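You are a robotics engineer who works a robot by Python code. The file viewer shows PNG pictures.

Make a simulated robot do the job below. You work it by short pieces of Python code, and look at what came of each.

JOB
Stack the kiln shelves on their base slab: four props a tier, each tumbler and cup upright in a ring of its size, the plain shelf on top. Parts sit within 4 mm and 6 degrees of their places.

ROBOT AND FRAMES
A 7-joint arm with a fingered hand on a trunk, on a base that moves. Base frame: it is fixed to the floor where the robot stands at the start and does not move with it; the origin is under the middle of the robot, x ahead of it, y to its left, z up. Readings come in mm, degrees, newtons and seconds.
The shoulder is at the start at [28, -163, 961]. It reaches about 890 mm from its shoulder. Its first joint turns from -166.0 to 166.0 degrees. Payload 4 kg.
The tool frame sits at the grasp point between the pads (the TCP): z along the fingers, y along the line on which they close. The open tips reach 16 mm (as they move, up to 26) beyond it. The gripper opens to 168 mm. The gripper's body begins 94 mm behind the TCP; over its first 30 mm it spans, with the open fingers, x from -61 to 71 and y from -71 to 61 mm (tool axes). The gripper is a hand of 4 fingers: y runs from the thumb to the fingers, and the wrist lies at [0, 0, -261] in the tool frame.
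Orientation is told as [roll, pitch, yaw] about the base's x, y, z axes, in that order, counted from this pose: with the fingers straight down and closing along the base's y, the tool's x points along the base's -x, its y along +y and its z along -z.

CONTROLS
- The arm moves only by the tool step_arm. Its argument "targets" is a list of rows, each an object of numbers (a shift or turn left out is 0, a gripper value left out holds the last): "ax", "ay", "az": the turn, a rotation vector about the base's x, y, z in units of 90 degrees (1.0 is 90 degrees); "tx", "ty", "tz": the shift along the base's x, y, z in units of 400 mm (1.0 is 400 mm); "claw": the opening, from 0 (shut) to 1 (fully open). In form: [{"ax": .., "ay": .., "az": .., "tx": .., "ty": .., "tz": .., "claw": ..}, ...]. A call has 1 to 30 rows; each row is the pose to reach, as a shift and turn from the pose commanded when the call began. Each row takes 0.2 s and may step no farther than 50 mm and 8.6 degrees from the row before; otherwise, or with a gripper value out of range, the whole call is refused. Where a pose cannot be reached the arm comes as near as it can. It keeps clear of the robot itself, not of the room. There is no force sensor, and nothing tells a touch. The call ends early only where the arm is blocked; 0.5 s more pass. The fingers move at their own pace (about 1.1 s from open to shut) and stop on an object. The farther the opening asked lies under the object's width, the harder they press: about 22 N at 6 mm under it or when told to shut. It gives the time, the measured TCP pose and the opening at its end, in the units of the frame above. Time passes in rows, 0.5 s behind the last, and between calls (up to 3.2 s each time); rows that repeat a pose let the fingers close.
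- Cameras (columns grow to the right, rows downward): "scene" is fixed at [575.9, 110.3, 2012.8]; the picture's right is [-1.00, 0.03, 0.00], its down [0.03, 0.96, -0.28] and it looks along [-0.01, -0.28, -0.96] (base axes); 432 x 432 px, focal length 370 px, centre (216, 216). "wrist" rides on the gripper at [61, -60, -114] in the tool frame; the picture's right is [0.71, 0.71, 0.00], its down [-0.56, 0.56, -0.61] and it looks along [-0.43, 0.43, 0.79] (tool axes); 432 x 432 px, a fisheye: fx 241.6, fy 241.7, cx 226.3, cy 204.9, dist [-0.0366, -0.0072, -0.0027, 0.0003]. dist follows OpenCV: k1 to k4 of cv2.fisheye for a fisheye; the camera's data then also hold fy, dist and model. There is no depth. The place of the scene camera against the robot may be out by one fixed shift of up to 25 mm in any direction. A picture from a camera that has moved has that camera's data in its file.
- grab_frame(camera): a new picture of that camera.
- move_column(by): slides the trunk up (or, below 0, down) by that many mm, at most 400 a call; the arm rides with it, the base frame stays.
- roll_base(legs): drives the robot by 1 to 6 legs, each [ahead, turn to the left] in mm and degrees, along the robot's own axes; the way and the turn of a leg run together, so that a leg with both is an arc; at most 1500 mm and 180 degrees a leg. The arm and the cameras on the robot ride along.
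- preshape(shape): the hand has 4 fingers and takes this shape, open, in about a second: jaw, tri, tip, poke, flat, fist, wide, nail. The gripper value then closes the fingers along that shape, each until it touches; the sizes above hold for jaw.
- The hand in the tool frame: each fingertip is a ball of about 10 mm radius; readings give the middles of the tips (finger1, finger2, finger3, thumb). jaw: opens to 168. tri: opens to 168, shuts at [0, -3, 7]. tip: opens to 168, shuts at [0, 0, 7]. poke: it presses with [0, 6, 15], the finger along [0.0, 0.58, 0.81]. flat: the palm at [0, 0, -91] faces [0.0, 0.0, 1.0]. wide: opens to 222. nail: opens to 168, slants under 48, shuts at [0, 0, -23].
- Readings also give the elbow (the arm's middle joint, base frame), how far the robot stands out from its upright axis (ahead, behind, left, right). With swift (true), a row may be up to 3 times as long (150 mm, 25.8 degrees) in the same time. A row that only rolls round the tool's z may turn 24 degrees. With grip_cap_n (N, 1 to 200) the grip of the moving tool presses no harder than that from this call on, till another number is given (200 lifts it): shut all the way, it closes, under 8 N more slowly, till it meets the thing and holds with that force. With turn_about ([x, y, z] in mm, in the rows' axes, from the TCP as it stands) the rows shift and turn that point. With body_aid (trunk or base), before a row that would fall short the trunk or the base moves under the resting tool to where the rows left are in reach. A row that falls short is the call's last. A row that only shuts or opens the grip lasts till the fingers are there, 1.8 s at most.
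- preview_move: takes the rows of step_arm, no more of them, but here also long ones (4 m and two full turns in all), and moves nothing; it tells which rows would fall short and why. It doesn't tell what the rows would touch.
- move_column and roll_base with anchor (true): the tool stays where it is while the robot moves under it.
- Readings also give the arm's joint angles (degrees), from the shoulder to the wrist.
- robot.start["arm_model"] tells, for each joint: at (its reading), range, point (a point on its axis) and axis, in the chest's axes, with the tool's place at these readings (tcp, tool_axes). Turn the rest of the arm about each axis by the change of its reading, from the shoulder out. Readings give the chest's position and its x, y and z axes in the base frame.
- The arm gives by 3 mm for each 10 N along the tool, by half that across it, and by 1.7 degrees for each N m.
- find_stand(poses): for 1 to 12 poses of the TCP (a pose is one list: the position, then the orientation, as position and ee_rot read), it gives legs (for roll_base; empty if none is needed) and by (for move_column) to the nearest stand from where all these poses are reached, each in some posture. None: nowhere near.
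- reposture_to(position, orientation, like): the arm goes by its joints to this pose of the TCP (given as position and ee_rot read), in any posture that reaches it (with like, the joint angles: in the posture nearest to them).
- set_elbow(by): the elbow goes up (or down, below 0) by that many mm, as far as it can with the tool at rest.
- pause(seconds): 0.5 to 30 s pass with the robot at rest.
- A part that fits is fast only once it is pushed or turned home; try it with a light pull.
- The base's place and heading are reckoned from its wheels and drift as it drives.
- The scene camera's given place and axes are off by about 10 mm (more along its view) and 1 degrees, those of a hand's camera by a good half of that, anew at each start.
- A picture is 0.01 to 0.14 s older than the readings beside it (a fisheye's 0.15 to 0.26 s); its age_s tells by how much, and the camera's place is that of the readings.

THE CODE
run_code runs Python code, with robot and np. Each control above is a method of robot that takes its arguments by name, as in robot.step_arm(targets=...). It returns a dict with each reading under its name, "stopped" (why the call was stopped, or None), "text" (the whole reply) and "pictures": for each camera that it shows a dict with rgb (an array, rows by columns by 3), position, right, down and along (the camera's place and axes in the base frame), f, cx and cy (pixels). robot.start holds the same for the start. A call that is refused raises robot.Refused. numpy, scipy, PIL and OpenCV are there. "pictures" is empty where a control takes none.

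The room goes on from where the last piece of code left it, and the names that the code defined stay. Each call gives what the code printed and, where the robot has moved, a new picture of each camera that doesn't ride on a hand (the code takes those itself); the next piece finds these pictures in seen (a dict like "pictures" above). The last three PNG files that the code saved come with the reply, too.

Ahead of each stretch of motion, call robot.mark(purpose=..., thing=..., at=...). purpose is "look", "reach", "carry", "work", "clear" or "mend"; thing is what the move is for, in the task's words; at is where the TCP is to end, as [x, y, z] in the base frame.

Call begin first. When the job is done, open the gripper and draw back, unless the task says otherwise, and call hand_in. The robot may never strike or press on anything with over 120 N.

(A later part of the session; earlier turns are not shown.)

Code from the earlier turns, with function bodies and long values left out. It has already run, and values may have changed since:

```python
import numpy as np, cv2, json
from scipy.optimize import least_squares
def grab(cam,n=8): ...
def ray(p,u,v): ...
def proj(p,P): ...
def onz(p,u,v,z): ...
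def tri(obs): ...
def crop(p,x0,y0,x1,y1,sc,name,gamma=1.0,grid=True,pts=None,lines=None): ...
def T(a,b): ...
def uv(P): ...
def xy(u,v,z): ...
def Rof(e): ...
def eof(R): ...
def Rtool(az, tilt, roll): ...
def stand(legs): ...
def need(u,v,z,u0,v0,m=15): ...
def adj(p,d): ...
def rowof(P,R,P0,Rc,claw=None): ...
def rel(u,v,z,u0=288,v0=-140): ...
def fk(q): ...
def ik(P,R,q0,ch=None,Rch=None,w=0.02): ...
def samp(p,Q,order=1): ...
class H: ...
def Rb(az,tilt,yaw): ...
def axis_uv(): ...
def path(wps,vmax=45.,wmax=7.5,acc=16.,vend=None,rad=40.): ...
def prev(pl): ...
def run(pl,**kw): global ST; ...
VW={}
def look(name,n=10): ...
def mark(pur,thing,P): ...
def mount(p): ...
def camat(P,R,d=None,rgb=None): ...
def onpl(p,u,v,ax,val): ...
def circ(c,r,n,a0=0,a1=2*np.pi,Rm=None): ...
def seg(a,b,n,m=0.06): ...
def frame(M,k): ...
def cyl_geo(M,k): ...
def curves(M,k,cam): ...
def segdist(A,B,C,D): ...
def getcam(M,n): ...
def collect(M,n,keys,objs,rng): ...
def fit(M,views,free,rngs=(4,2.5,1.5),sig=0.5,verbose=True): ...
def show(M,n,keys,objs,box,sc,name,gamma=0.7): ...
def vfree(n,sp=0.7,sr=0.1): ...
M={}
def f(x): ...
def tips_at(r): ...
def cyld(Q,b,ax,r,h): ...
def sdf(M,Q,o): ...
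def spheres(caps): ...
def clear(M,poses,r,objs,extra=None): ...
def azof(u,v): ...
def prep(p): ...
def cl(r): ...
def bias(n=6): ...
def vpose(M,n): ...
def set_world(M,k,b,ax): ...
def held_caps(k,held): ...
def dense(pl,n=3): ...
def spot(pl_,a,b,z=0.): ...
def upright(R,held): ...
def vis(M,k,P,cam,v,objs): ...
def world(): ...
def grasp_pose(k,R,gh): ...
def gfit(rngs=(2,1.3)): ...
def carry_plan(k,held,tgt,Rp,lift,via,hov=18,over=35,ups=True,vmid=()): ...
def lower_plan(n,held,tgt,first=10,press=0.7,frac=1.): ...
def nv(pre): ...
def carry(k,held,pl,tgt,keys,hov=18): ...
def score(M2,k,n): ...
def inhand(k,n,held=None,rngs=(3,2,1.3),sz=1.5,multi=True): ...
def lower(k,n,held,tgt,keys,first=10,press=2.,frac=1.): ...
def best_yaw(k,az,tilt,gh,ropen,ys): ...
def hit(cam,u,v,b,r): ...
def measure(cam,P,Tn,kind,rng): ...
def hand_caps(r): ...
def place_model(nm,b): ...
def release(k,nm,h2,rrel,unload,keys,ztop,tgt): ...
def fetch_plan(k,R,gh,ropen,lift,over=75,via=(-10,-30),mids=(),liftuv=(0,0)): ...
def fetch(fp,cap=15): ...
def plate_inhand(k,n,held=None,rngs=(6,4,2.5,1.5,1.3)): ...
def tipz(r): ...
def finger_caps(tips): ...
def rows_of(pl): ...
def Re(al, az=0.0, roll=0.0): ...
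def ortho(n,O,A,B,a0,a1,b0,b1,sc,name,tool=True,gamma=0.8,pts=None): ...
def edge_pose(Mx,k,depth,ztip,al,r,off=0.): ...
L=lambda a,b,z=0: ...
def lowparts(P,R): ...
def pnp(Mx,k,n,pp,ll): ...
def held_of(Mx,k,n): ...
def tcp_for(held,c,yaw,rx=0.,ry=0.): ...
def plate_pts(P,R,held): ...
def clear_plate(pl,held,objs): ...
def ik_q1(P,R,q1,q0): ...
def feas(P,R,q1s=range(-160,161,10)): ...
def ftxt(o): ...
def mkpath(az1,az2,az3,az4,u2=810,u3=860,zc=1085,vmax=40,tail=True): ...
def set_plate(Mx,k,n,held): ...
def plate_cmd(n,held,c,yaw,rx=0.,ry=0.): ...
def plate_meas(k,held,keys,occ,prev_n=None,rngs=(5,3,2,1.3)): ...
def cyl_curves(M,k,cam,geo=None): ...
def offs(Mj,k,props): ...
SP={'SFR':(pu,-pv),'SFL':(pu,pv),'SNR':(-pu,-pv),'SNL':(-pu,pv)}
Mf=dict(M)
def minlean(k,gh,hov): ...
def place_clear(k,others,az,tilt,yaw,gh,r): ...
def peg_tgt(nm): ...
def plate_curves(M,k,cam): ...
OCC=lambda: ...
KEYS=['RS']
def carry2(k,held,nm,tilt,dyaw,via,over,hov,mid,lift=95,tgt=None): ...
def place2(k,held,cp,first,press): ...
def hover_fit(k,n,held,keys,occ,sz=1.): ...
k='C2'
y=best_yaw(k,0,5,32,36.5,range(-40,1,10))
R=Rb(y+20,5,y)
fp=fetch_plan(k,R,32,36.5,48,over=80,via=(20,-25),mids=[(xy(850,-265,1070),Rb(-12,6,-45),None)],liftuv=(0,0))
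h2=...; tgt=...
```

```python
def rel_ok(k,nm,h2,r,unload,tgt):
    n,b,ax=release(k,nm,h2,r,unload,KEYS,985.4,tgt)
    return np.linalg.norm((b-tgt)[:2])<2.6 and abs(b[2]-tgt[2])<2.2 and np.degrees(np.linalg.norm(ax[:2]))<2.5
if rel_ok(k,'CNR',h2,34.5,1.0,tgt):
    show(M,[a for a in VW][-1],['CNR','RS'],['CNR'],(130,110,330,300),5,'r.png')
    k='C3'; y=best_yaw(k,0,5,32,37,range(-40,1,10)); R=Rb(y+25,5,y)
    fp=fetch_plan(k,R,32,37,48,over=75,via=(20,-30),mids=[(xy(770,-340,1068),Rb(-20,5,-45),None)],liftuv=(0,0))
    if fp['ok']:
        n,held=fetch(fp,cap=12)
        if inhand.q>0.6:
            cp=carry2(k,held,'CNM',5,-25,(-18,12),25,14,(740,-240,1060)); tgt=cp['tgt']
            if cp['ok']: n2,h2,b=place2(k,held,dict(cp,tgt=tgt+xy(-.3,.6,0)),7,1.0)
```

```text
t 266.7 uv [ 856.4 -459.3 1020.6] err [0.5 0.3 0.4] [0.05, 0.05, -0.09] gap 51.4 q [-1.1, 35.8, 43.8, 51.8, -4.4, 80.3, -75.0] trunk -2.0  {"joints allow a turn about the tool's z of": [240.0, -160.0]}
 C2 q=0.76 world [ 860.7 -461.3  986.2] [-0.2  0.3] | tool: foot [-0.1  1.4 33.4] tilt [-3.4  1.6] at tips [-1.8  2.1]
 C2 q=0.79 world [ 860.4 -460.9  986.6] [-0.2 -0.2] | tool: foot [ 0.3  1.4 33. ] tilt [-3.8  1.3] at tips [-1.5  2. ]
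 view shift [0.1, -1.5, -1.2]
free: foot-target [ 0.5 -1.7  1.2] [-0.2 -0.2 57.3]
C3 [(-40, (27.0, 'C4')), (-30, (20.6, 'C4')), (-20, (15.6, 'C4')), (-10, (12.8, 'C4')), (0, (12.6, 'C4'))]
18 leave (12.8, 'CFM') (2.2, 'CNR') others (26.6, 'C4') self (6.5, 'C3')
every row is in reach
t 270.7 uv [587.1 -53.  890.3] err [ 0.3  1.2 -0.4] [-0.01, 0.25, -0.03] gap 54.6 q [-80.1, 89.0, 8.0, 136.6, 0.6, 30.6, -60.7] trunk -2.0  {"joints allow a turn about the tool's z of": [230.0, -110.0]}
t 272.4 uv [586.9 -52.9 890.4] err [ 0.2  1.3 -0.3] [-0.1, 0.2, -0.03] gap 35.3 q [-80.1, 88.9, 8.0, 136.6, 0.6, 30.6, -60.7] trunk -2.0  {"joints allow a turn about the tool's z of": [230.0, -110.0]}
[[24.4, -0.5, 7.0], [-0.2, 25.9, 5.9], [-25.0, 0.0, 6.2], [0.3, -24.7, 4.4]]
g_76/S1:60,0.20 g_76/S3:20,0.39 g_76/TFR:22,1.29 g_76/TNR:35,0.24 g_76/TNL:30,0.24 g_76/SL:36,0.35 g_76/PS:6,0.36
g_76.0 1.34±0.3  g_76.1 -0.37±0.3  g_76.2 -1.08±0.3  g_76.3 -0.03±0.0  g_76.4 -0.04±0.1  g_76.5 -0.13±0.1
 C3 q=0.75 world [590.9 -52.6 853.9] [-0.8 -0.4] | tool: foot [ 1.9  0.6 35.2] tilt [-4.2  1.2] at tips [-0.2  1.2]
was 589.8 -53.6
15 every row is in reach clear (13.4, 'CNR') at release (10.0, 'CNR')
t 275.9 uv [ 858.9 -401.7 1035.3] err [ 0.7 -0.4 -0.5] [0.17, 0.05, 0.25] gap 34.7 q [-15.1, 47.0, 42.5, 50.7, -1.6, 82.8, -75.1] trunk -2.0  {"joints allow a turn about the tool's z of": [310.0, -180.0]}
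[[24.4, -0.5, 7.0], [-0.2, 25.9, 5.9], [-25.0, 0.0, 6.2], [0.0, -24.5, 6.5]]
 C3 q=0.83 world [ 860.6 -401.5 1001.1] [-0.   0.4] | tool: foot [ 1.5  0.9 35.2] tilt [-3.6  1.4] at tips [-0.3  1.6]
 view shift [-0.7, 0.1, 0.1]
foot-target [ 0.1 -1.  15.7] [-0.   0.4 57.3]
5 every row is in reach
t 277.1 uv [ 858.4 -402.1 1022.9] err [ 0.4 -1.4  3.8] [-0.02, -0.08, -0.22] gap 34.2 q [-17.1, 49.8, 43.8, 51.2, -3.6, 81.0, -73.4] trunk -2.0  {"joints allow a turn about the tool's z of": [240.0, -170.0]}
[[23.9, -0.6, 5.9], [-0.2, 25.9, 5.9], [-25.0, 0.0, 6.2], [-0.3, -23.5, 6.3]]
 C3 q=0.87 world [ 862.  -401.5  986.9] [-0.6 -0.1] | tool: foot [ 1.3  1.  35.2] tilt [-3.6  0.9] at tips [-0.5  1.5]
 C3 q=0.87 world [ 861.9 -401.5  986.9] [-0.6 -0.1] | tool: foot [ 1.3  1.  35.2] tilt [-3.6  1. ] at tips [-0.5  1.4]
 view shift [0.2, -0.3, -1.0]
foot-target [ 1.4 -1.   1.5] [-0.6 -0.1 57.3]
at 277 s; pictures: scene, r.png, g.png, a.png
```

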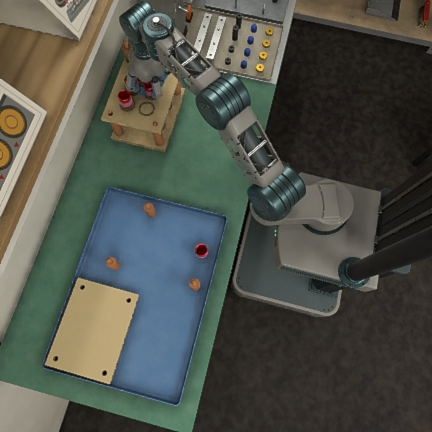

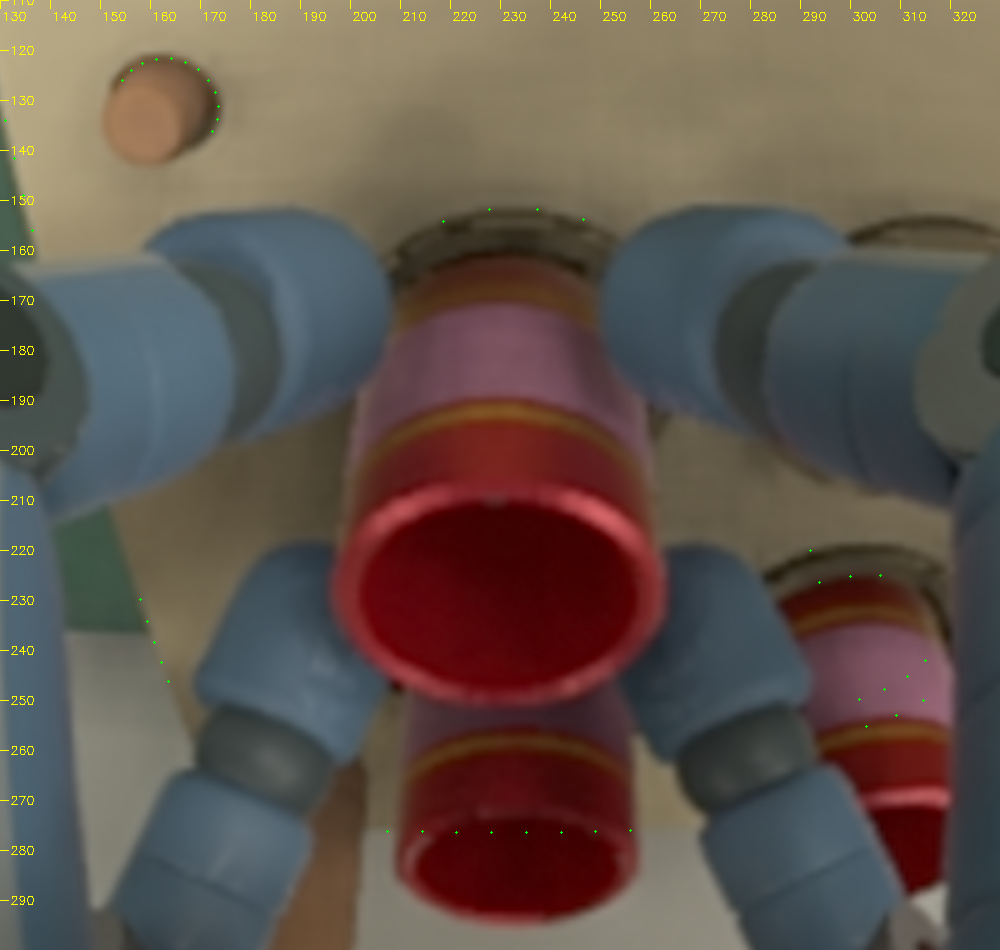

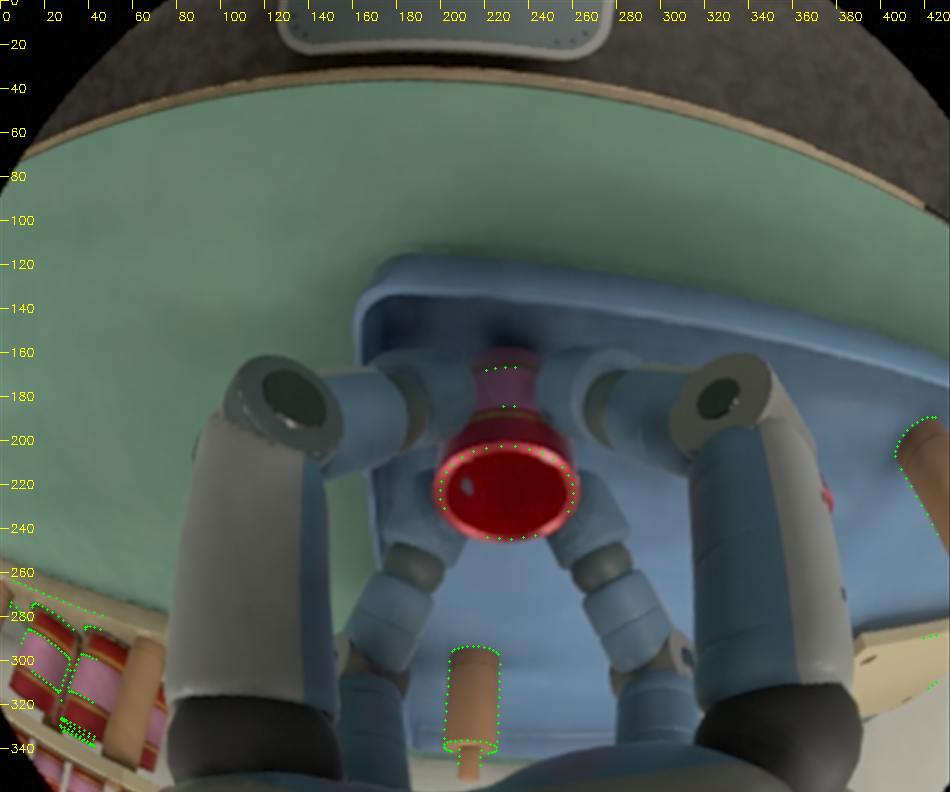

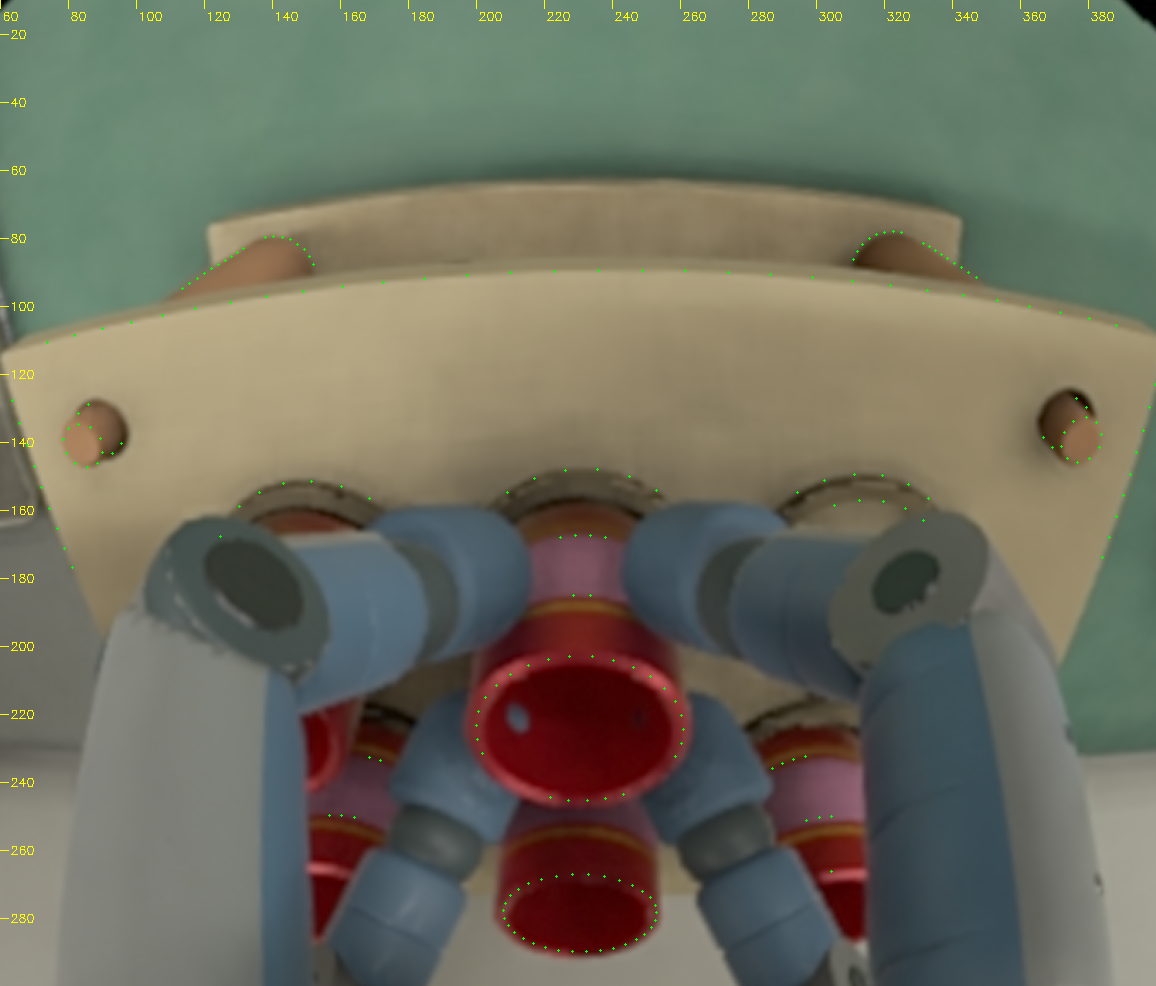

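```python
if rel_ok(k,'CNM',h2,34.5,2.6,tgt):
    import shutil; shutil.copy('a.png','r.png')
    k='C4'; y=best_yaw(k,0,5,32,37,range(-40,1,10)); R=Rb(y+30,5,y)
    fp=fetch_plan(k,R,32,37,48,over=75,via=(20,-30),mids=[(xy(770,-280,1068),Rb(-14,5,-45),None)],liftuv=(0,0))
    if fp['ok']:
        n,held=fetch(fp,cap=12)
        if inhand.q>0.6:
            cp=carry2(k,held,'CNL',5,-30,(-18,12),25,14,(730,-200,1058)); tgt=cp['tgt']
            if cp['ok']: n2,h2,b=place2(k,held,dict(cp,tgt=tgt+xy(-.7,.7,0)),7,0.2); print('true offset',uv(b-tgt))
```

```text
t 278.4 uv [ 858.5 -401.7 1022.8] err [ 0.4 -1.1  1.1] [0.15, 0.23, -0.24] gap 49.1 q [-16.8, 49.5, 43.8, 51.1, -3.9, 81.3, -73.1] trunk -2.0  {"joints allow a turn about the tool's z of": [240.0, -170.0]}
 C3 q=0.77 world [ 861.8 -401.3  986.8] [-0.4  0.4] | tool: foot [ 0.7  0.6 35. ] tilt [-3.1  1.4] at tips [-0.8  1.3]
 C3 q=0.77 world [ 861.8 -401.3  986.8] [-0.4  0.4] | tool: foot [ 0.7  0.6 35. ] tilt [-3.1  1.4] at tips [-0.8  1.2]
 view shift [0.4, 0.0, -0.9]
free: foot-target [ 0.9 -0.2  1.4] [-0.4  0.4 57.3]
C4 [(-40, (43.3, 'S3')), (-30, (35.3, 'S3')), (-20, (28.5, 'S3')), (-10, (22.9, 'S3')), (0, (20.9, 'S3'))]
18 leave (10.6, 'CNR') (3.3, 'CNM') others (42.9, 'S3') self (6.5, 'C4')
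every row is in reach
t 282.5 uv [593.1  32.  891.6] err [ 0.1 -1.3  0.9] [-0.2, 0.35, -0.24] gap 51.7 q [-86.1, 77.2, 11.1, 131.7, 1.9, 32.6, -43.6] trunk -2.0  {"joints allow a turn about the tool's z of": [210.0, -130.0]}
t 284.0 uv [593.   33.7 891. ] err [-0.   0.4  0.3] [-0.2, 0.35, -0.24] gap 31.1 q [-86.0, 77.2, 11.2, 131.8, 1.9, 32.5, -43.6] trunk -2.0  {"joints allow a turn about the tool's z of": [210.0, -130.0]}
[[25.3, 0.1, 5.8], [0.7, 25.5, 6.6], [-28.2, 0.0, 6.7], [0.2, -24.5, 7.4]]
g_80/S2:7,0.09 g_80/LNL:40,0.13 g_80/TFL:44,1.21 g_80/TNL:10,0.06 g_80/SL:29,0.38 g_80/PS:9,0.16
g_80.0 0.09±0.5  g_80.1 0.63±0.5  g_80.2 -0.40±0.5  g_80.3 0.16±0.0  g_80.4 0.02±0.1  g_80.5 0.02±0.1
 C4 q=0.78 world [595.8  34.3 854.4] [-0.3 -0.7] | tool: foot [ 1.4  0.4 36.8] tilt [-4.4  1.6] at tips [-0.9  1.3]
was 596.0 34.0
16 every row is in reach clear (12.3, 'CNM') at release (8.7, 'CNM')
t 287.6 uv [ 860.4 -343.  1037.5] err [ 2.  -0.2  0.1] [0.27, 0.11, 0.17] gap 31.5 q [-23.8, 51.9, 38.3, 57.7, -1.6, 79.6, -71.2] trunk -2.0  {"joints allow a turn about the tool's z of": [240.0, -100.0]}
[[25.3, 0.1, 5.8], [0.7, 25.5, 6.6], [-25.9, -0.5, 5.7], [-0.1, -24.2, 5.5]]
 C4 q=0.84 world [ 860.1 -342.4 1003.1] [0.2 1. ] | tool: foot [ 1.   0.4 36.8] tilt [-3.5  2.5] at tips [-0.9  1.7]
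 view shift [-2.9, 1.8, 1.7]
foot-target [-1.  -0.  17.7] [ 0.2  1.  57.3]
5 every row is in reach
t 289.0 uv [ 859.  -343.8 1024.5] err [-0.3 -0.3  4.9] [-0.02, -0.17, 0.04] gap 31.3 q [-24.0, 53.4, 38.8, 59.8, -6.1, 76.9, -68.0] trunk -2.0  {"joints allow a turn about the tool's z of": [240.0, -170.0]}
[[24.4, 0.0, 5.8], [0.7, 25.5, 6.6], [-25.9, -0.5, 5.7], [-0.1, -24.2, 5.5]]
 C4 q=0.87 world [ 863.2 -343.5  986.6] [ 0.1 -0.1] | tool: foot [ 1.3  0.3 36.3] tilt [-4.   2.6] at tips [-0.9  1.7]
 C4 q=0.89 world [ 863.2 -343.9  986.8] [-0.1  0.5] | tool: foot [ 0.9  0.  36.1] tilt [-3.5  2.9] at tips [-0.9  1.5]
 view shift [1.1, -0.2, -1.1]
foot-target [ 2.1 -1.6  1.4] [-0.1  0.5 57.3]
true offset [ 1.4 -0.9  1.4]
at 289 s; pictures: scene, r.png, g.png, a.png
```

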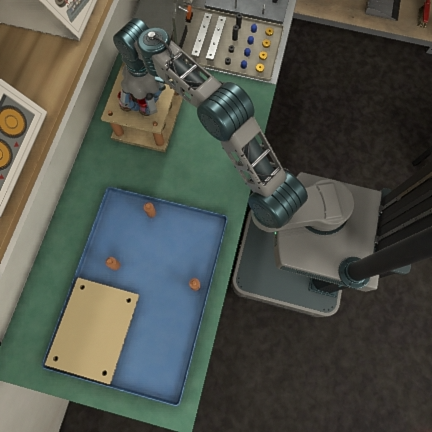

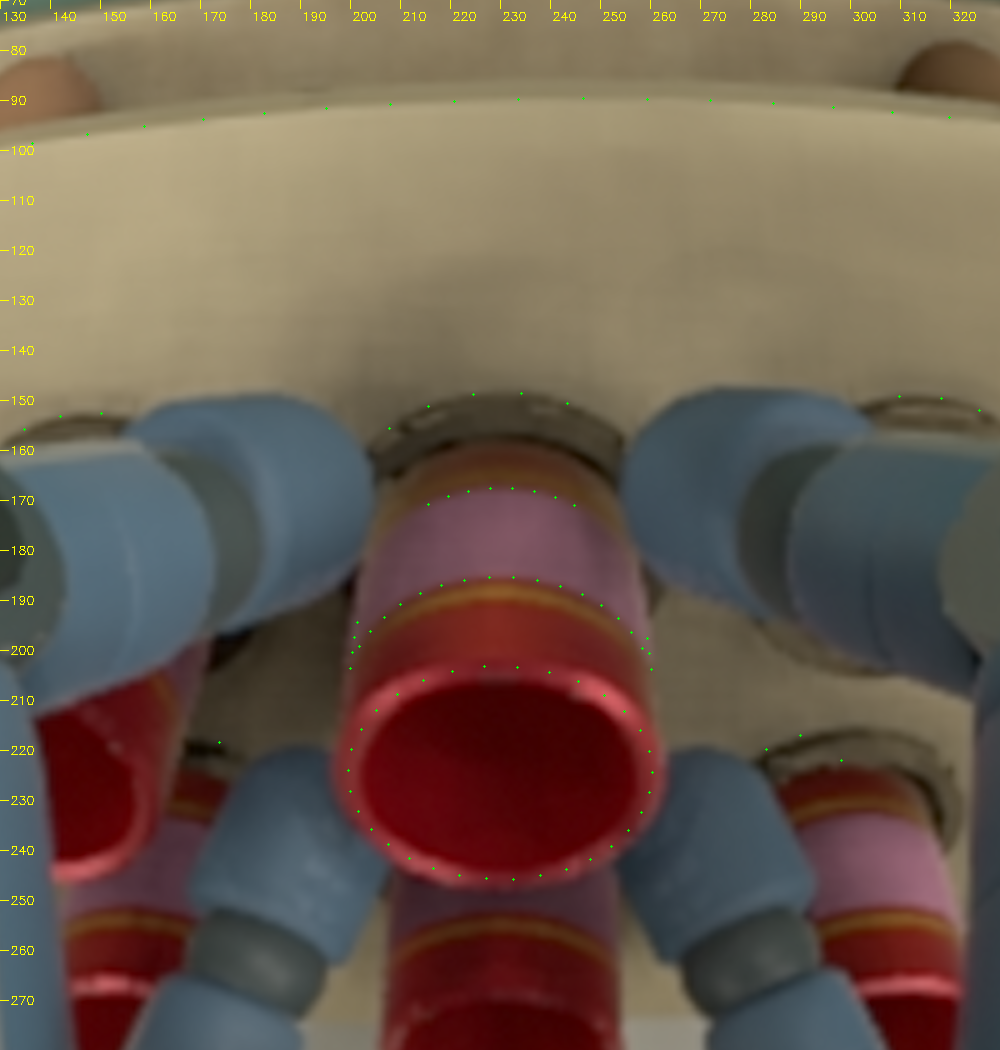

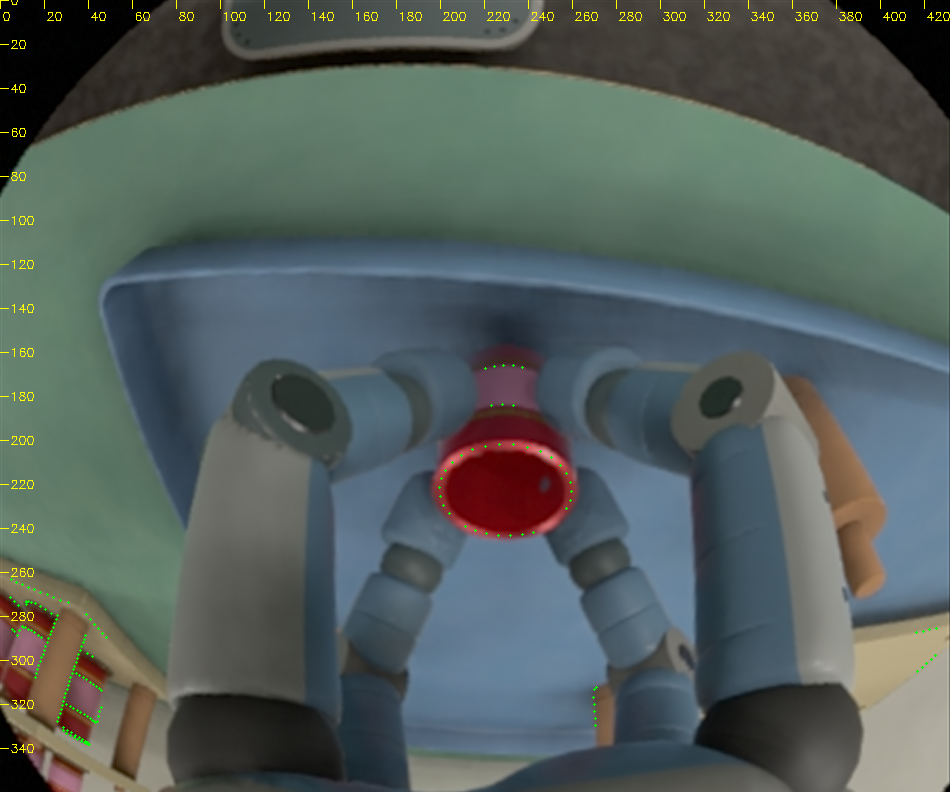

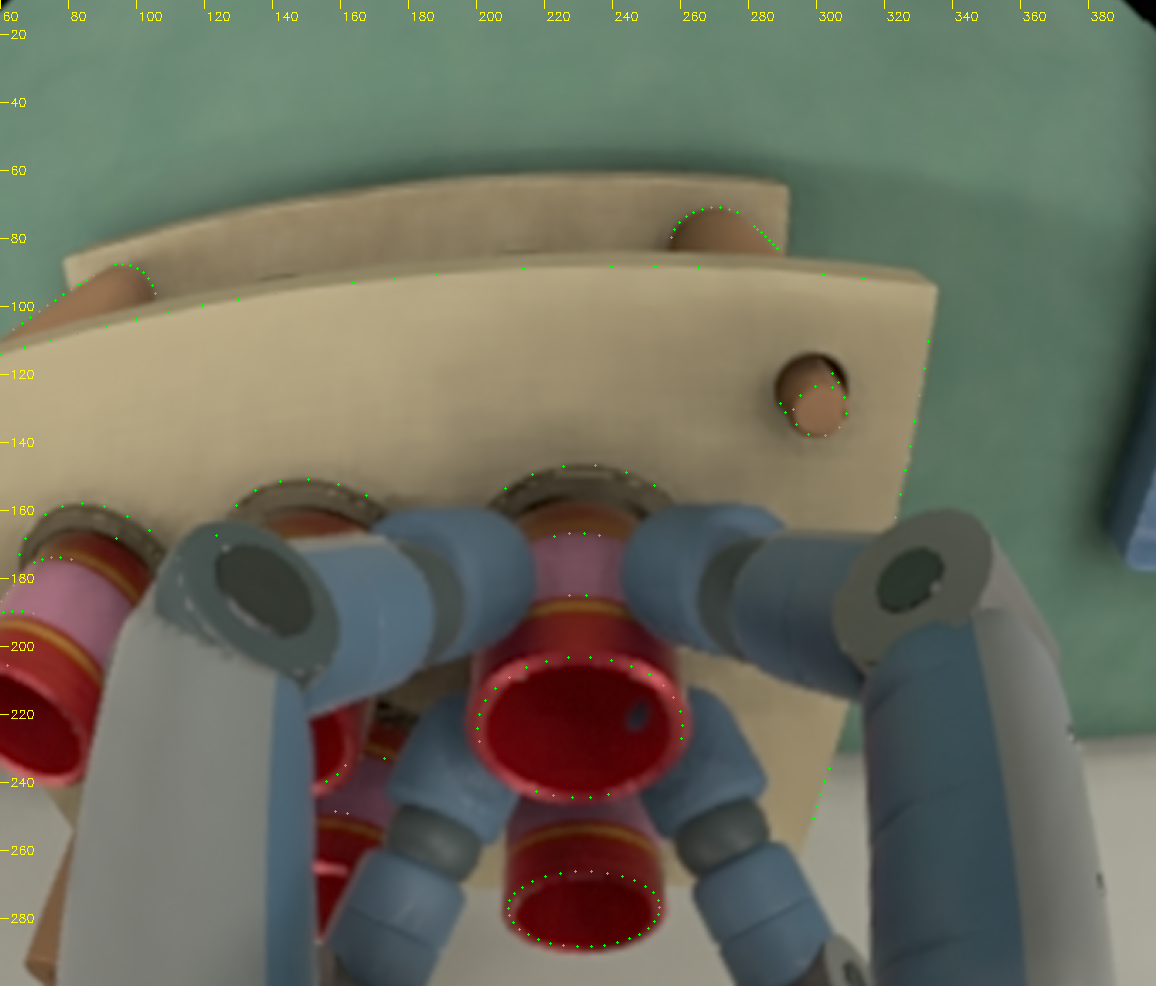

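```python
print(rel_ok(k,'CNL',h2,34.5,4.0,tgt))
for k_ in ['CFR','CFM','CFL','CNR','CNM','CNL']: Mf.update({a:v for a,v in M.items() if a.startswith(k_+'.')})
for k_,az,th in [('SFL',-11,12),('SNR',-32,5),('SNL',-14,5)]:
    print(k_,[(y,)+place_clear(k_,[o for o in SP if o!=k_],az,th,y,45,33) for y in range(-110,21,10)])
for k_ in ['S1','S2','S3']: best_yaw(k_,azof(M[k_+'.u'],M[k_+'.v']),10,45,35,range(-100,41,20))
```

```text
t 290.3 uv [ 859.1 -343.5 1024.4] err [-0.2 -0.1  0.8] [0.2, 0.05, 0.13] gap 49.0 q [-23.7, 53.1, 38.8, 59.7, -6.3, 77.3, -67.8] trunk -2.0  {"joints allow a turn about the tool's z of": [240.0, -170.0]}
 C4 q=0.76 world [ 863.4 -343.9  986.8] [-0.3  0.2] | tool: foot [ 0.4  0.  36. ] tilt [-3.3  2.4] at tips [-1.3  1.3]
 C4 q=0.76 world [ 863.4 -343.9  986.8] [-0.3  0.2] | tool: foot [ 0.4 -0.  36. ] tilt [-3.3  2.4] at tips [-1.3  1.3]
 view shift [1.1, -0.5, -1.8]
free: foot-target [ 1.6 -0.9  1.4] [-0.3  0.2 57.3]
True
SFL [(-110, -1.0, 'CFL'), (-100, 4.3, 'CFL'), (-90, 10.3, 'CFL'), (-80, 7.4, 'CFL'), (-70, 1.4, 'CFL'), (-60, -3.5, 'CFL'), (-50, -6.7, 'CFL'), (-40, -7.1, 'CFL'), (-30, -5.0, 'CFL'), (-20, -1.0, 'CFL'), (-10, 4.3, 'CFL'), (0, 10.3, 'CFL'), (10, 7.4, 'CFL'), (20, 1.4, 'CFL')]
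SNR [(-110, 1.6, 'CNR'), (-100, 6.6, 'CNR'), (-90, 11.9, 'CNR'), (-80, 6.3, 'CNR'), (-70, 1.3, 'CNR'), (-60, -2.6, 'CNR'), (-50, -4.7, 'CNR'), (-40, -4.7, 'CNR'), (-30, -2.5, 'CNR'), (-20, 1.6, 'CNR'), (-10, 6.6, 'CNR'), (0, 11.9, 'CNR'), (10, 6.3, 'CNR'), (20, 1.3, 'CNR')]
SNL [(-110, 5.3, 'CNL'), (-100, 10.3, 'CNL'), (-90, 13.1, 'CNL'), (-80, 7.8, 'CNL'), (-70, 3.1, 'CNL'), (-60, -0.2, 'CNL'), (-50, -1.7, 'CNL'), (-40, -1.2, 'CNL'), (-30, 1.3, 'CNL'), (-20, 5.3, 'CNL'), (-10, 10.3, 'CNL'), (0, 13.1, 'CNL'), (10, 7.8, 'CNL'), (20, 3.1, 'CNL')]
S1 [(-100, (122.6, 'S2')), (-80, (130.9, 'S2')), (-60, (141.4, 'S2')), (-40, (127.8, 'S2')), (-20, (121.9, 'S2')), (0, (125.7, 'S2')), (20, (131.2, 'RS')), (40, (113.4, 'RS'))]
S2 [(-100, (28.9, 'PS')), (-80, (27.9, 'PS')), (-60, (30.4, 'PS')), (-40, (36.1, 'PS')), (-20, (30.6, 'PS')), (0, (28.0, 'PS')), (20, (28.7, 'PS')), (40, (33.1, 'PS'))]
S3 [(-100, (132.5, 'PS')), (-80, (126.8, 'PS')), (-60, (126.1, 'PS')), (-40, (130.8, 'PS')), (-20, (136.8, 'PS')), (0, (129.2, 'PS')), (20, (125.8, 'PS')), (40, (127.9, 'PS'))]
at 290 s; pictures: scene, a.png
```

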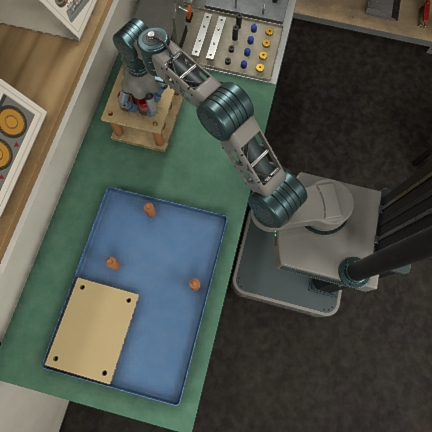

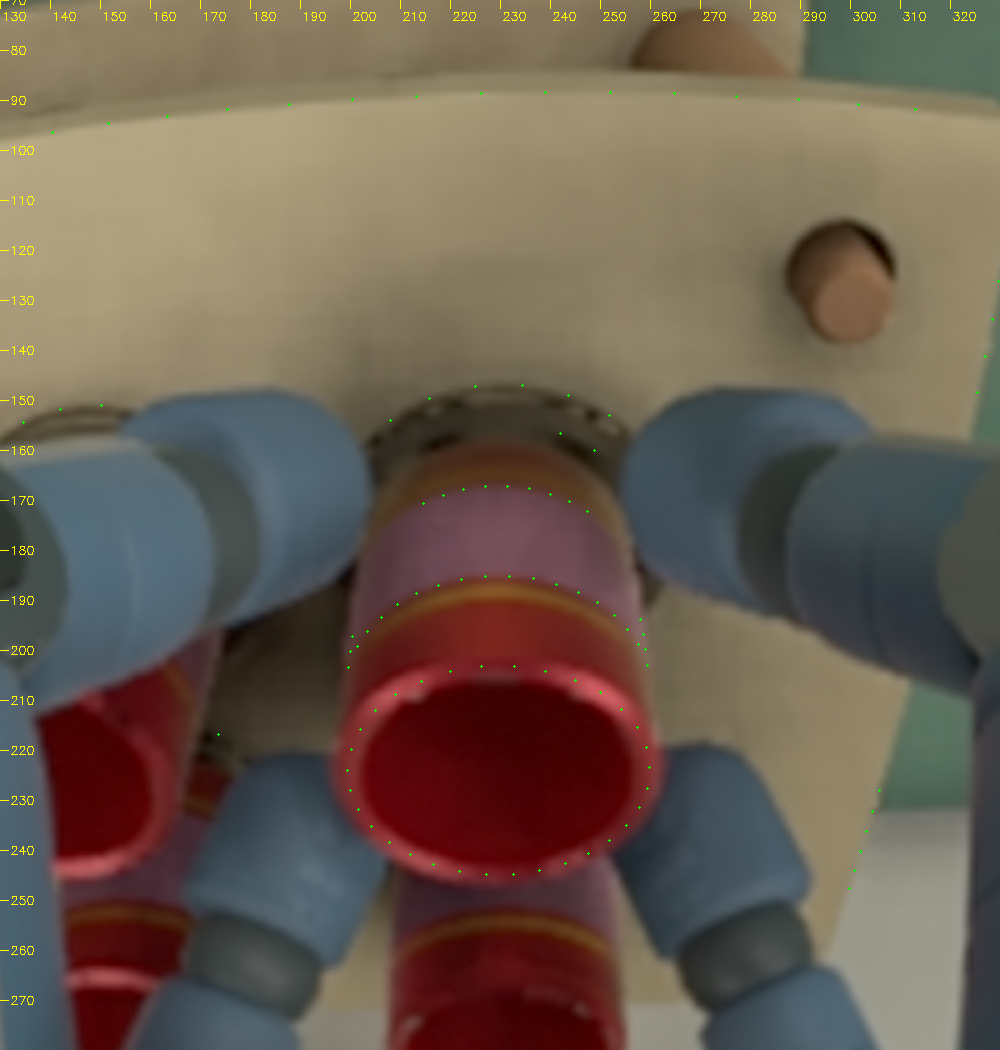

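```python
_pc3=plate_curves
def plate_curves(M,k,cam):
    out=_pc3(M,k,cam)
    if k in('RS','PS') and cam.get('model')=='fisheye':
        c,Rm=frame(M,k); q=(cam['position']-c)@Rm; th=M['SH.th']
        if q[2]>10:
            L=lambda a,b: c+Rm@[a,b,-th]; a_,b_=M['SH.hu'],M['SH.hv']
            if q[0]<-a_-3: out.append(seg(L(-a_,-b_),L(-a_,b_),30)+('e',.6))
            if q[1]>b_+3: out.append(seg(L(-a_,b_),L(a_,b_),24)+('e',.6))
            if q[1]<-b_-3: out.append(seg(L(-a_,-b_),L(a_,-b_),24)+('e',.6))
    return out
names=[a for a in VW if a[:2] in('d_','r_','h_') and a[2:].isdigit() and int(a[2:])>=61]; print(names)
def tipfit(n,L_):
    cam=getcam(M,n); c=xy(M[L_+'.u'],M[L_+'.v'],993.6); x=np.zeros(2)
    for rng in (2.5,1.5,1.2):
        P,T=circ(c+xy(*x,0),5.2,24); ok=vis(M,L_,P,cam,VW[n],[o for o in OCC() if o!='RS'])
        if ok.sum()<20: return None
        q,nn,good,st=measure(cam,P,T,'e',rng); good=good&ok
        f=lambda y: ((proj(cam,circ(c+xy(y[0],y[1],0),y[2],24)[0])-q)*nn).sum(1)[good]
        s_=least_squares(f,np.r_[x,5.2],loss='soft_l1',f_scale=.3); x=s_.x[:2]
    return np.round(np.r_[uv(c)[:2]+x,s_.x[2],np.median(abs(s_.fun)),good.sum()],2)
for L_ in ['LNR','LNL','LFL']:
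    print(L_,M[L_+'.u'],M[L_+'.v'],'hole',uv(spot('RS',*SP['S'+L_[1:]])))
    for a in names:
        r=tipfit(a,L_)
        if r is not None: print('  ',a,r.tolist())
```

```text
['h_61', 'd_62', 'r_63', 'h_65', 'd_66', 'r_67', 'h_69', 'd_70', 'r_71', 'h_73', 'd_74', 'r_75', 'h_77', 'd_78', 'r_79', 'h_81', 'd_82', 'r_83']
LNR 817.1979672746901 -502.84318588994375 hole [ 818.1 -502.5  985.4]
   h_61 [817.5, -503.37, 5.1, 0.24, 24.0]
   d_62 [817.41, -503.33, 5.08, 0.2, 24.0]
   r_63 [817.48, -503.33, 5.04, 0.24, 24.0]
   h_65 [817.18, -503.11, 5.17, 0.17, 24.0]
   d_66 [817.4, -503.26, 5.21, 0.21, 24.0]
   r_67 [817.24, -503.24, 5.14, 0.22, 24.0]
   h_73 [817.24, -503.79, 5.33, 0.17, 24.0]
   d_74 [817.04, -503.6, 5.35, 0.17, 24.0]
   r_75 [816.9, -503.83, 5.25, 0.2, 23.0]
   h_77 [817.16, -503.49, 5.12, 0.21, 24.0]
   d_78 [816.53, -503.37, 5.1, 0.27, 24.0]
   r_79 [817.23, -503.47, 5.12, 0.2, 24.0]
   h_81 [817.21, -502.83, 5.2, 0.2, 24.0]
   d_82 [817.17, -503.02, 5.2, 0.23, 24.0]
   r_83 [817.21, -503.16, 5.16, 0.12, 24.0]
LNL 822.2954642257966 -298.27621543486237 hole [ 821.3 -298.4  985.4]
   h_65 [822.62, -298.1, 5.19, 0.19, 24.0]
   d_66 [822.53, -298.25, 5.13, 0.22, 24.0]
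   r_67 [822.64, -298.28, 5.07, 0.2, 24.0]
   h_69 [822.43, -297.92, 5.4, 0.22, 24.0]
   d_70 [822.09, -298.04, 5.49, 0.38, 24.0]
   r_71 [822.15, -298.14, 5.34, 0.42, 24.0]
   h_73 [822.31, -298.41, 5.04, 0.13, 24.0]
   h_77 [822.31, -298.3, 5.07, 0.29, 23.0]
   d_78 [822.96, -298.48, 5.07, 0.25, 24.0]
   r_79 [822.43, -298.2, 5.01, 0.2, 23.0]
   h_81 [822.2, -297.8, 5.21, 0.28, 23.0]
   d_82 [822.25, -298.02, 5.2, 0.34, 24.0]
   r_83 [822.19, -297.95, 5.22, 0.28, 23.0]
LFL 966.2456916513667 -301.3543306142256 hole [ 965.7 -300.7  985.4]
at 290 s; pictures: none, as the robot has not moved
```

```python
PEG={'SNR':xy(817.3,-503.2,985.4),'SNL':xy(822.3,-298.15,985.4),'SFL':xy(966.0,-301.1,985.4)}
KEYS=['RS','SL','LNR','LNL']
k='S2'; az=azof(M[k+'.u'],M[k+'.v']); R=Rb(az,12,az+13)
fp=fetch_plan(k,R,45,35,48,over=80,via=(-5,-35),mids=[(xy(850,-230,1066),Rb(-7,7,-25),None)],liftuv=(0,0))
if fp['ok']:
    n,held=fetch(fp,cap=15)
    if inhand.q>0.55:
        cp=carry2(k,held,'SFL',12,13,(-12,28),20,18,(900,-130,1068),lift=80,tgt=PEG['SFL']); tgt=cp['tgt']
        if cp['ok']: n,held=carry(k,held,cp['pl'],tgt,KEYS,hov=18)
```

```text
19 leave (8.8, 'CNM') (3.1, 'CNL') others (33.1, 'PS') self (7.3, 'S2')
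every row is in reach
t 294.7 uv [844.5 128.6 904.8] err [ 0.5 -0.3  1.2] [-0.18, 0.01, 0.08] gap 50.0 q [-65.4, 49.9, 42.7, 78.6, -3.8, 47.0, -113.2] trunk -2.0  {"joints allow a turn about the tool's z of": [280.0, -60.0]}
t 296.5 uv [844.6 128.8 904.6] err [ 0.5 -0.2  1. ] [-0.18, 0.01, 0.08] gap 26.9 q [-65.4, 49.9, 42.7, 78.6, -3.8, 47.0, -113.2] trunk -2.0  {"joints allow a turn about the tool's z of": [280.0, -60.0]}
[[22.4, 0.0, 6.1], [0.2, 20.7, 7.6], [-21.0, -0.6, 6.1], [-0.1, -20.9, 5.6]]
g_84/PS:36,0.27
g_84.0 0.90±0.8  g_84.1 -0.96±0.7  g_84.2 -0.90±0.6  g_84.3 -0.06±0.1  g_84.4 -0.02±0.1  g_84.5 -0.04±0.1
 S2 q=0.73 world [848.1 129.6 854.6] [-2.4 -0.2] | tool: foot [ 7.6  2.1 48.3] tilt [-9.6 -1.5] at tips [0.4 1. ]
was 845.3 132.2
15 every row is in reach clear (12.4, 'LFL') at release (11.9, 'CFL')
t 300.0 uv [ 965.5 -301.4 1052.9] err [ 1.4  0.4 -0.6] [-0.18, 0.03, 0.17] gap 27.1 q [-0.6, 16.8, 49.0, 36.6, -18.1, 84.4, -91.2] trunk -2.0  {"joints allow a turn about the tool's z of": [310.0, -100.0]}
[[22.4, 0.0, 6.1], [0.2, 20.7, 7.6], [-20.6, -0.1, 6.4], [-0.1, -20.9, 5.6]]
 S2 q=0.59 world [ 967.2 -300.7 1004.6] [-0.5  0.1] | tool: foot [ 6.9  2.  48.2] tilt [-9.1 -1.4] at tips [0.1 0.9]
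 view shift [0.1, -1.1, -0.8]
foot-target [ 1.2  0.4 19.2] [-0.5  0.1 57.3]
at 300 s; pictures: scene, g.png, a.png
```

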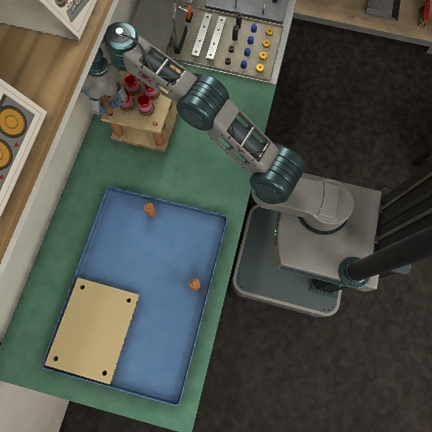

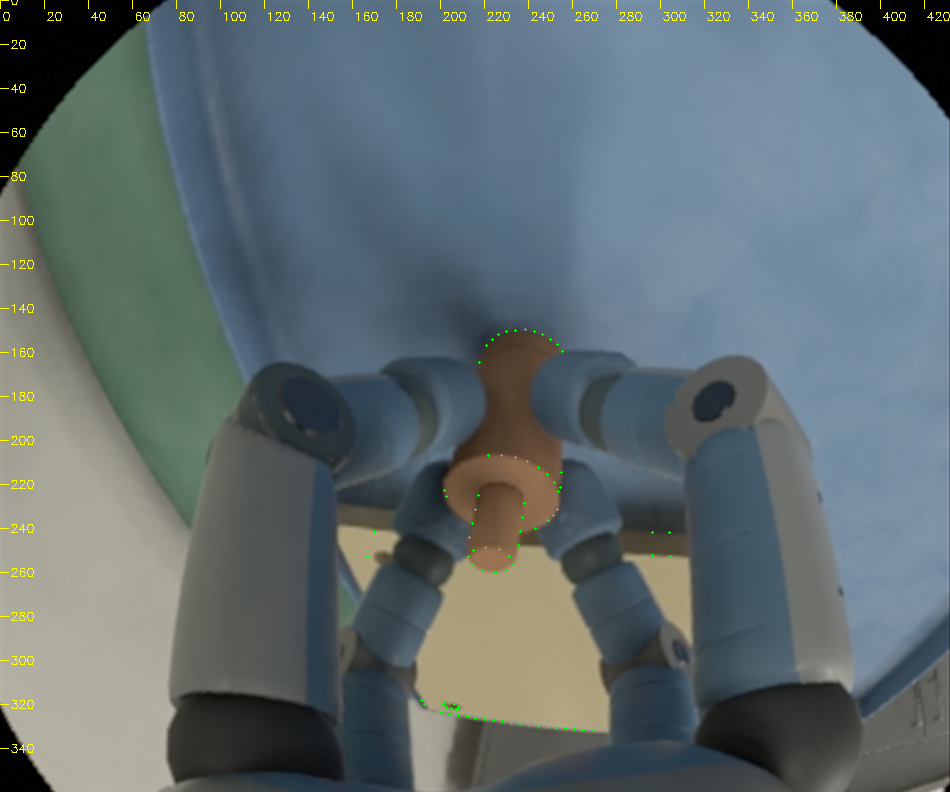

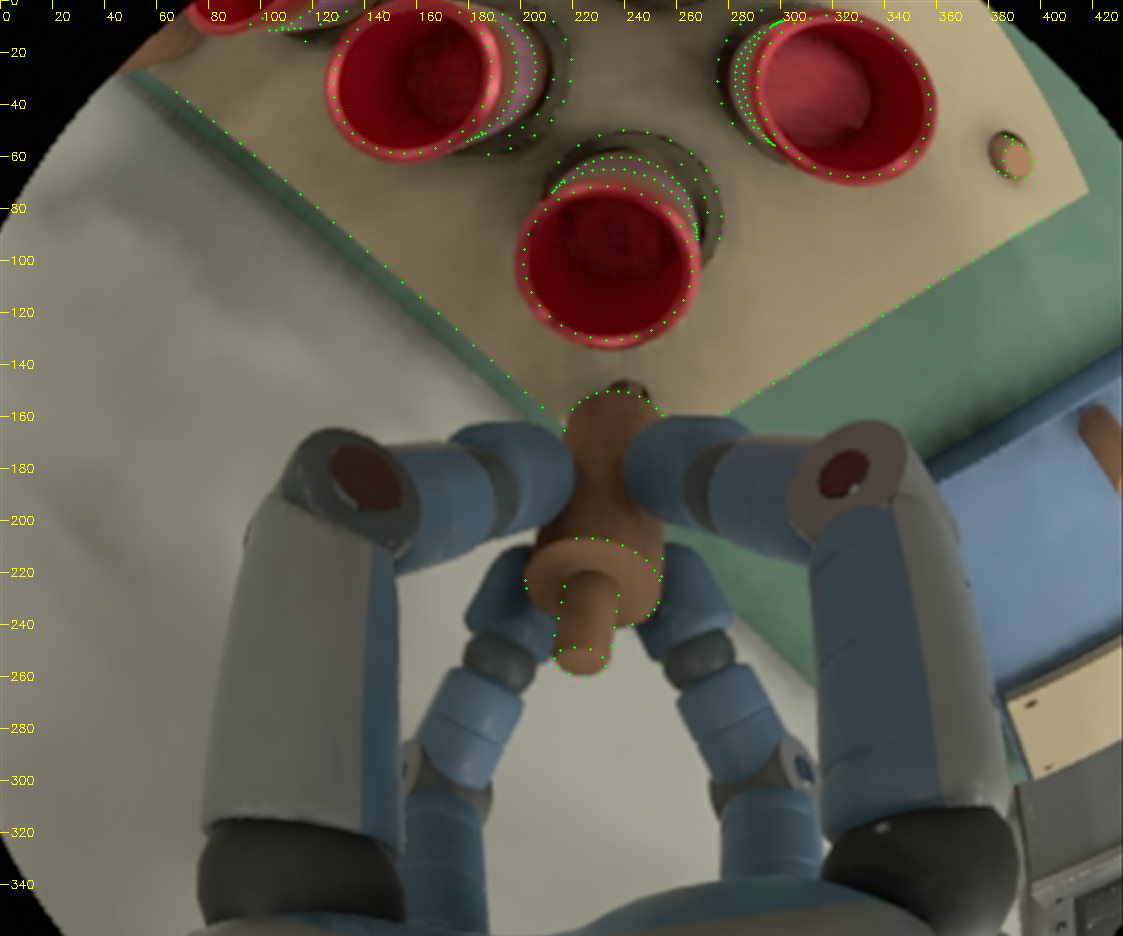

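```python
cam=getcam(M,n); print('wall foot',uv(onz(cam,130,93,850)),uv(onz(cam,280,236,850)),uv(onz(getcam(M,'s16'),60,182,850)))
print('hand reaches to u',max(uv(H.R@q+H.P)[0]+r for q,r in zip(*spheres(hand_caps(35)))))
n2,h2,b=lower(k,n,held,tgt+xy(0,.4,0),KEYS,first=11,press=0.8); print('true',uv(b-tgt))
```

```text
wall foot [1076.3 -429.6  850. ] [1092.8  -61.5  850. ] [1105.4  -89.1  850. ]
hand reaches to u 1031.2829067779808
5 every row is in reach
t 301.5 uv [ 964.3 -301.5 1035. ] err [1.  0.4 1.5] [0.21, -0.18, 0.07] gap 27.2 q [-5.4, 23.1, 50.4, 37.8, -16.6, 82.4, -94.3] trunk -2.0  {"joints allow a turn about the tool's z of": [270.0, -110.0]}
[[22.4, 0.0, 6.1], [0.2, 20.7, 7.6], [-20.6, -0.1, 6.4], [-0.1, -20.9, 5.6]]
 S2 q=0.55 world [ 966.8 -301.7  986.5] [-0.2 -0.3] | tool: foot [ 6.7  2.2 47.9] tilt [-9.  -1.4] at tips [0.  1.1]
 S2 q=0.57 world [ 966.8 -302.2  986.4] [-0.2  0.2] | tool: foot [ 6.7  1.7 48.1] tilt [-9.1 -1. ] at tips [-0.  1.]
 view shift [0.7, -1.4, -0.7]
foot-target [ 0.8 -1.5  1. ] [-0.2  0.2 57.3]
true [ 0.8 -1.1  1. ]
at 301 s; pictures: scene, a.png
```

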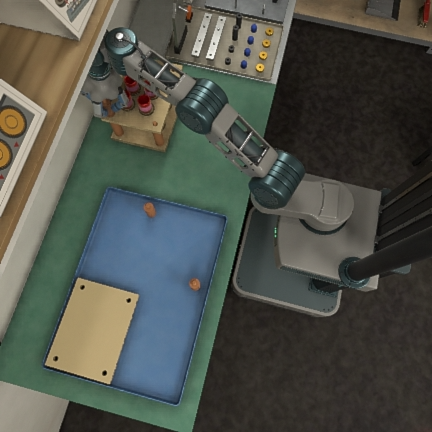

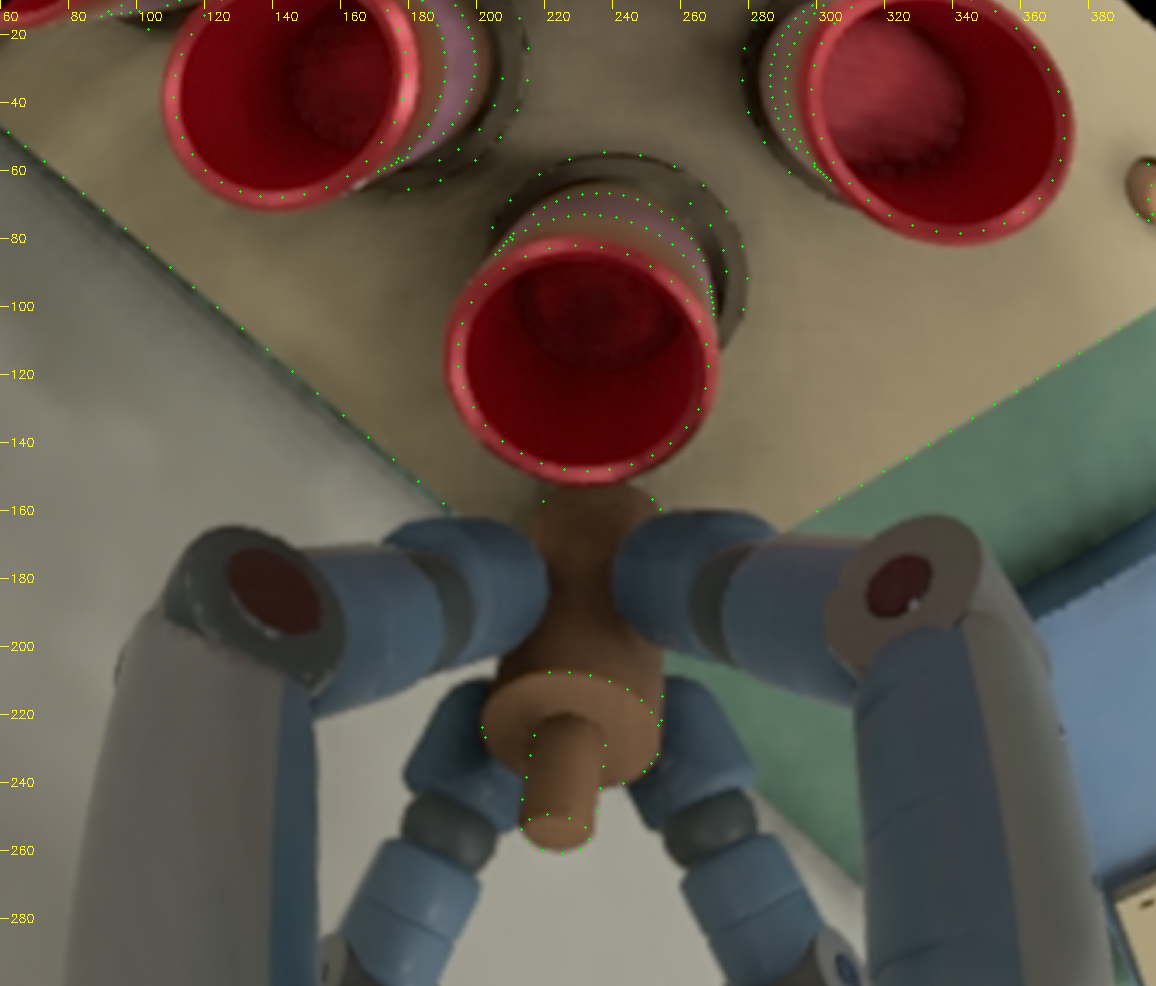

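```python
if rel_ok(k,'SFL',h2,33,0.8,tgt):
    shutil.copy('a.png','r.png')
    k='S1'; az=azof(M[k+'.u'],M[k+'.v']); R=Rb(az,6,az-58)
    fp=fetch_plan(k,R,45,35,58,over=80,via=(20,-30),mids=[(xy(900,-200,1075),Rb(-3,10,-15),None)],liftuv=(-2,0))
    if fp['ok']:
        n,held=fetch(fp,cap=15)
        if inhand.q>0.55:
            cp=carry2(k,held,'SNR',6,-58,(-32,8),20,18,(745,-300,1075),lift=85,tgt=PEG['SNR']); tgt=cp['tgt']
            if cp['ok']: n,held=carry(k,held,cp['pl'],tgt,KEYS,hov=18)
```

```text
t 302.5 uv [ 963.9 -301.7 1033.5] err [ 0.6  0.2 -0. ] [0.06, 0.06, 0.03] gap 47.6 q [-5.6, 23.3, 50.6, 37.8, -16.5, 82.3, -94.4] trunk -2.0  {"joints allow a turn about the tool's z of": [270.0, -110.0]}
 S2 q=0.63 world [ 967.4 -301.5  985.7] [-0.1  0.1] | tool: foot [ 5.7  2.3 46.7] tilt [-9.  -1.1] at tips [-0.8  1.5]
 S2 q=0.68 world [ 967.1 -301.8  986.2] [-0.3  0.1] | tool: foot [ 5.9  2.  46.1] tilt [-8.9 -1.1] at tips [-0.4  1.2]
 view shift [0.9, -1.9, -0.9]
free: foot-target [ 1.1 -0.7  0.8] [-0.3  0.1 57.3]
15 leave (11.5, 'CFL') (4.5, 'SFL') others (96.0, 'RS') self (8.1, 'S1')
every row is in reach
t 305.1 uv [ 927.7 -246.5 1070.3] err [ 145.6 -189.8  166.7] [-8.15, -1.63, 37.73] gap 48.3 q [22.8, -23.9, 33.2, 60.0, 4.5, 77.0, -87.0] trunk -2.0 stopped in row 7: the arm was blocked; the commanded pose is now the measured one {"joints allow a turn about the tool's z of": [260.0, -80.0], 'stopped in row 7': 'the arm was blocked; the commanded pose is now the measured one'}
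t: 305.1
position: [827.2, -486.9, 1070.3]
ee_rot: [0.3, -9.8, -23.8]
finger_gap: 48.3
shape: jaw
fingertips: [[33.4, -0.1, 6.0], [0.0, 33.8, 5.6], [-33.4, -0.6, 7.5], [0.7, -32.7, 5.8]]
joint angles: [22.8, -23.9, 33.2, 60.0, 4.5, 77.0, -87.0]
elbow: [509.0, -381.3, 1308.1]
joints allow a turn about the tool's z of: [260.0, -80.0]
trunk travel left (down, up): [-592.0, -2.0]
robot x, y, heading: [158.5, -211.5, -17.2]
stands out: [791.0, 258.0, 267.0, 267.0]
chest position: [160.0, -210.8, 1108.1]
chest axes: [[0.9546, -0.2978, 0.0], [0.2978, 0.9546, 0.0], [0.0, 0.0, 1.0]]
stopped in row 7: the arm was blocked; the commanded pose is now the measured one
Traceback (most recent call last):
  File "code145", line 6, in <module>
    n,held=fetch(fp,cap=15)
           ~~~~~^^^^^^^^^^^
  File "code61", line 11, in fetch
    k=fp['k']; pl=fp['pl']; mark('reach',THING[k[0]],pl[-1][0]); run(pl); run([(pl[-1][0],pl[-1][1],0.)]*2,grip_cap_n=cap); print(ST['fingertips'])
                                                                 ~~~^^^^
  File "code16", line 44, in run
    if r['stopped'] or np.linalg.norm(e)>8: print(r['text']); raise RuntimeError('stopped')
                                                              ^^^^^^^^^^^^^^^^^^^^^^^^^^^^^
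RuntimeError: stopped
at 305 s; pictures: scene, a.png, r.png
```

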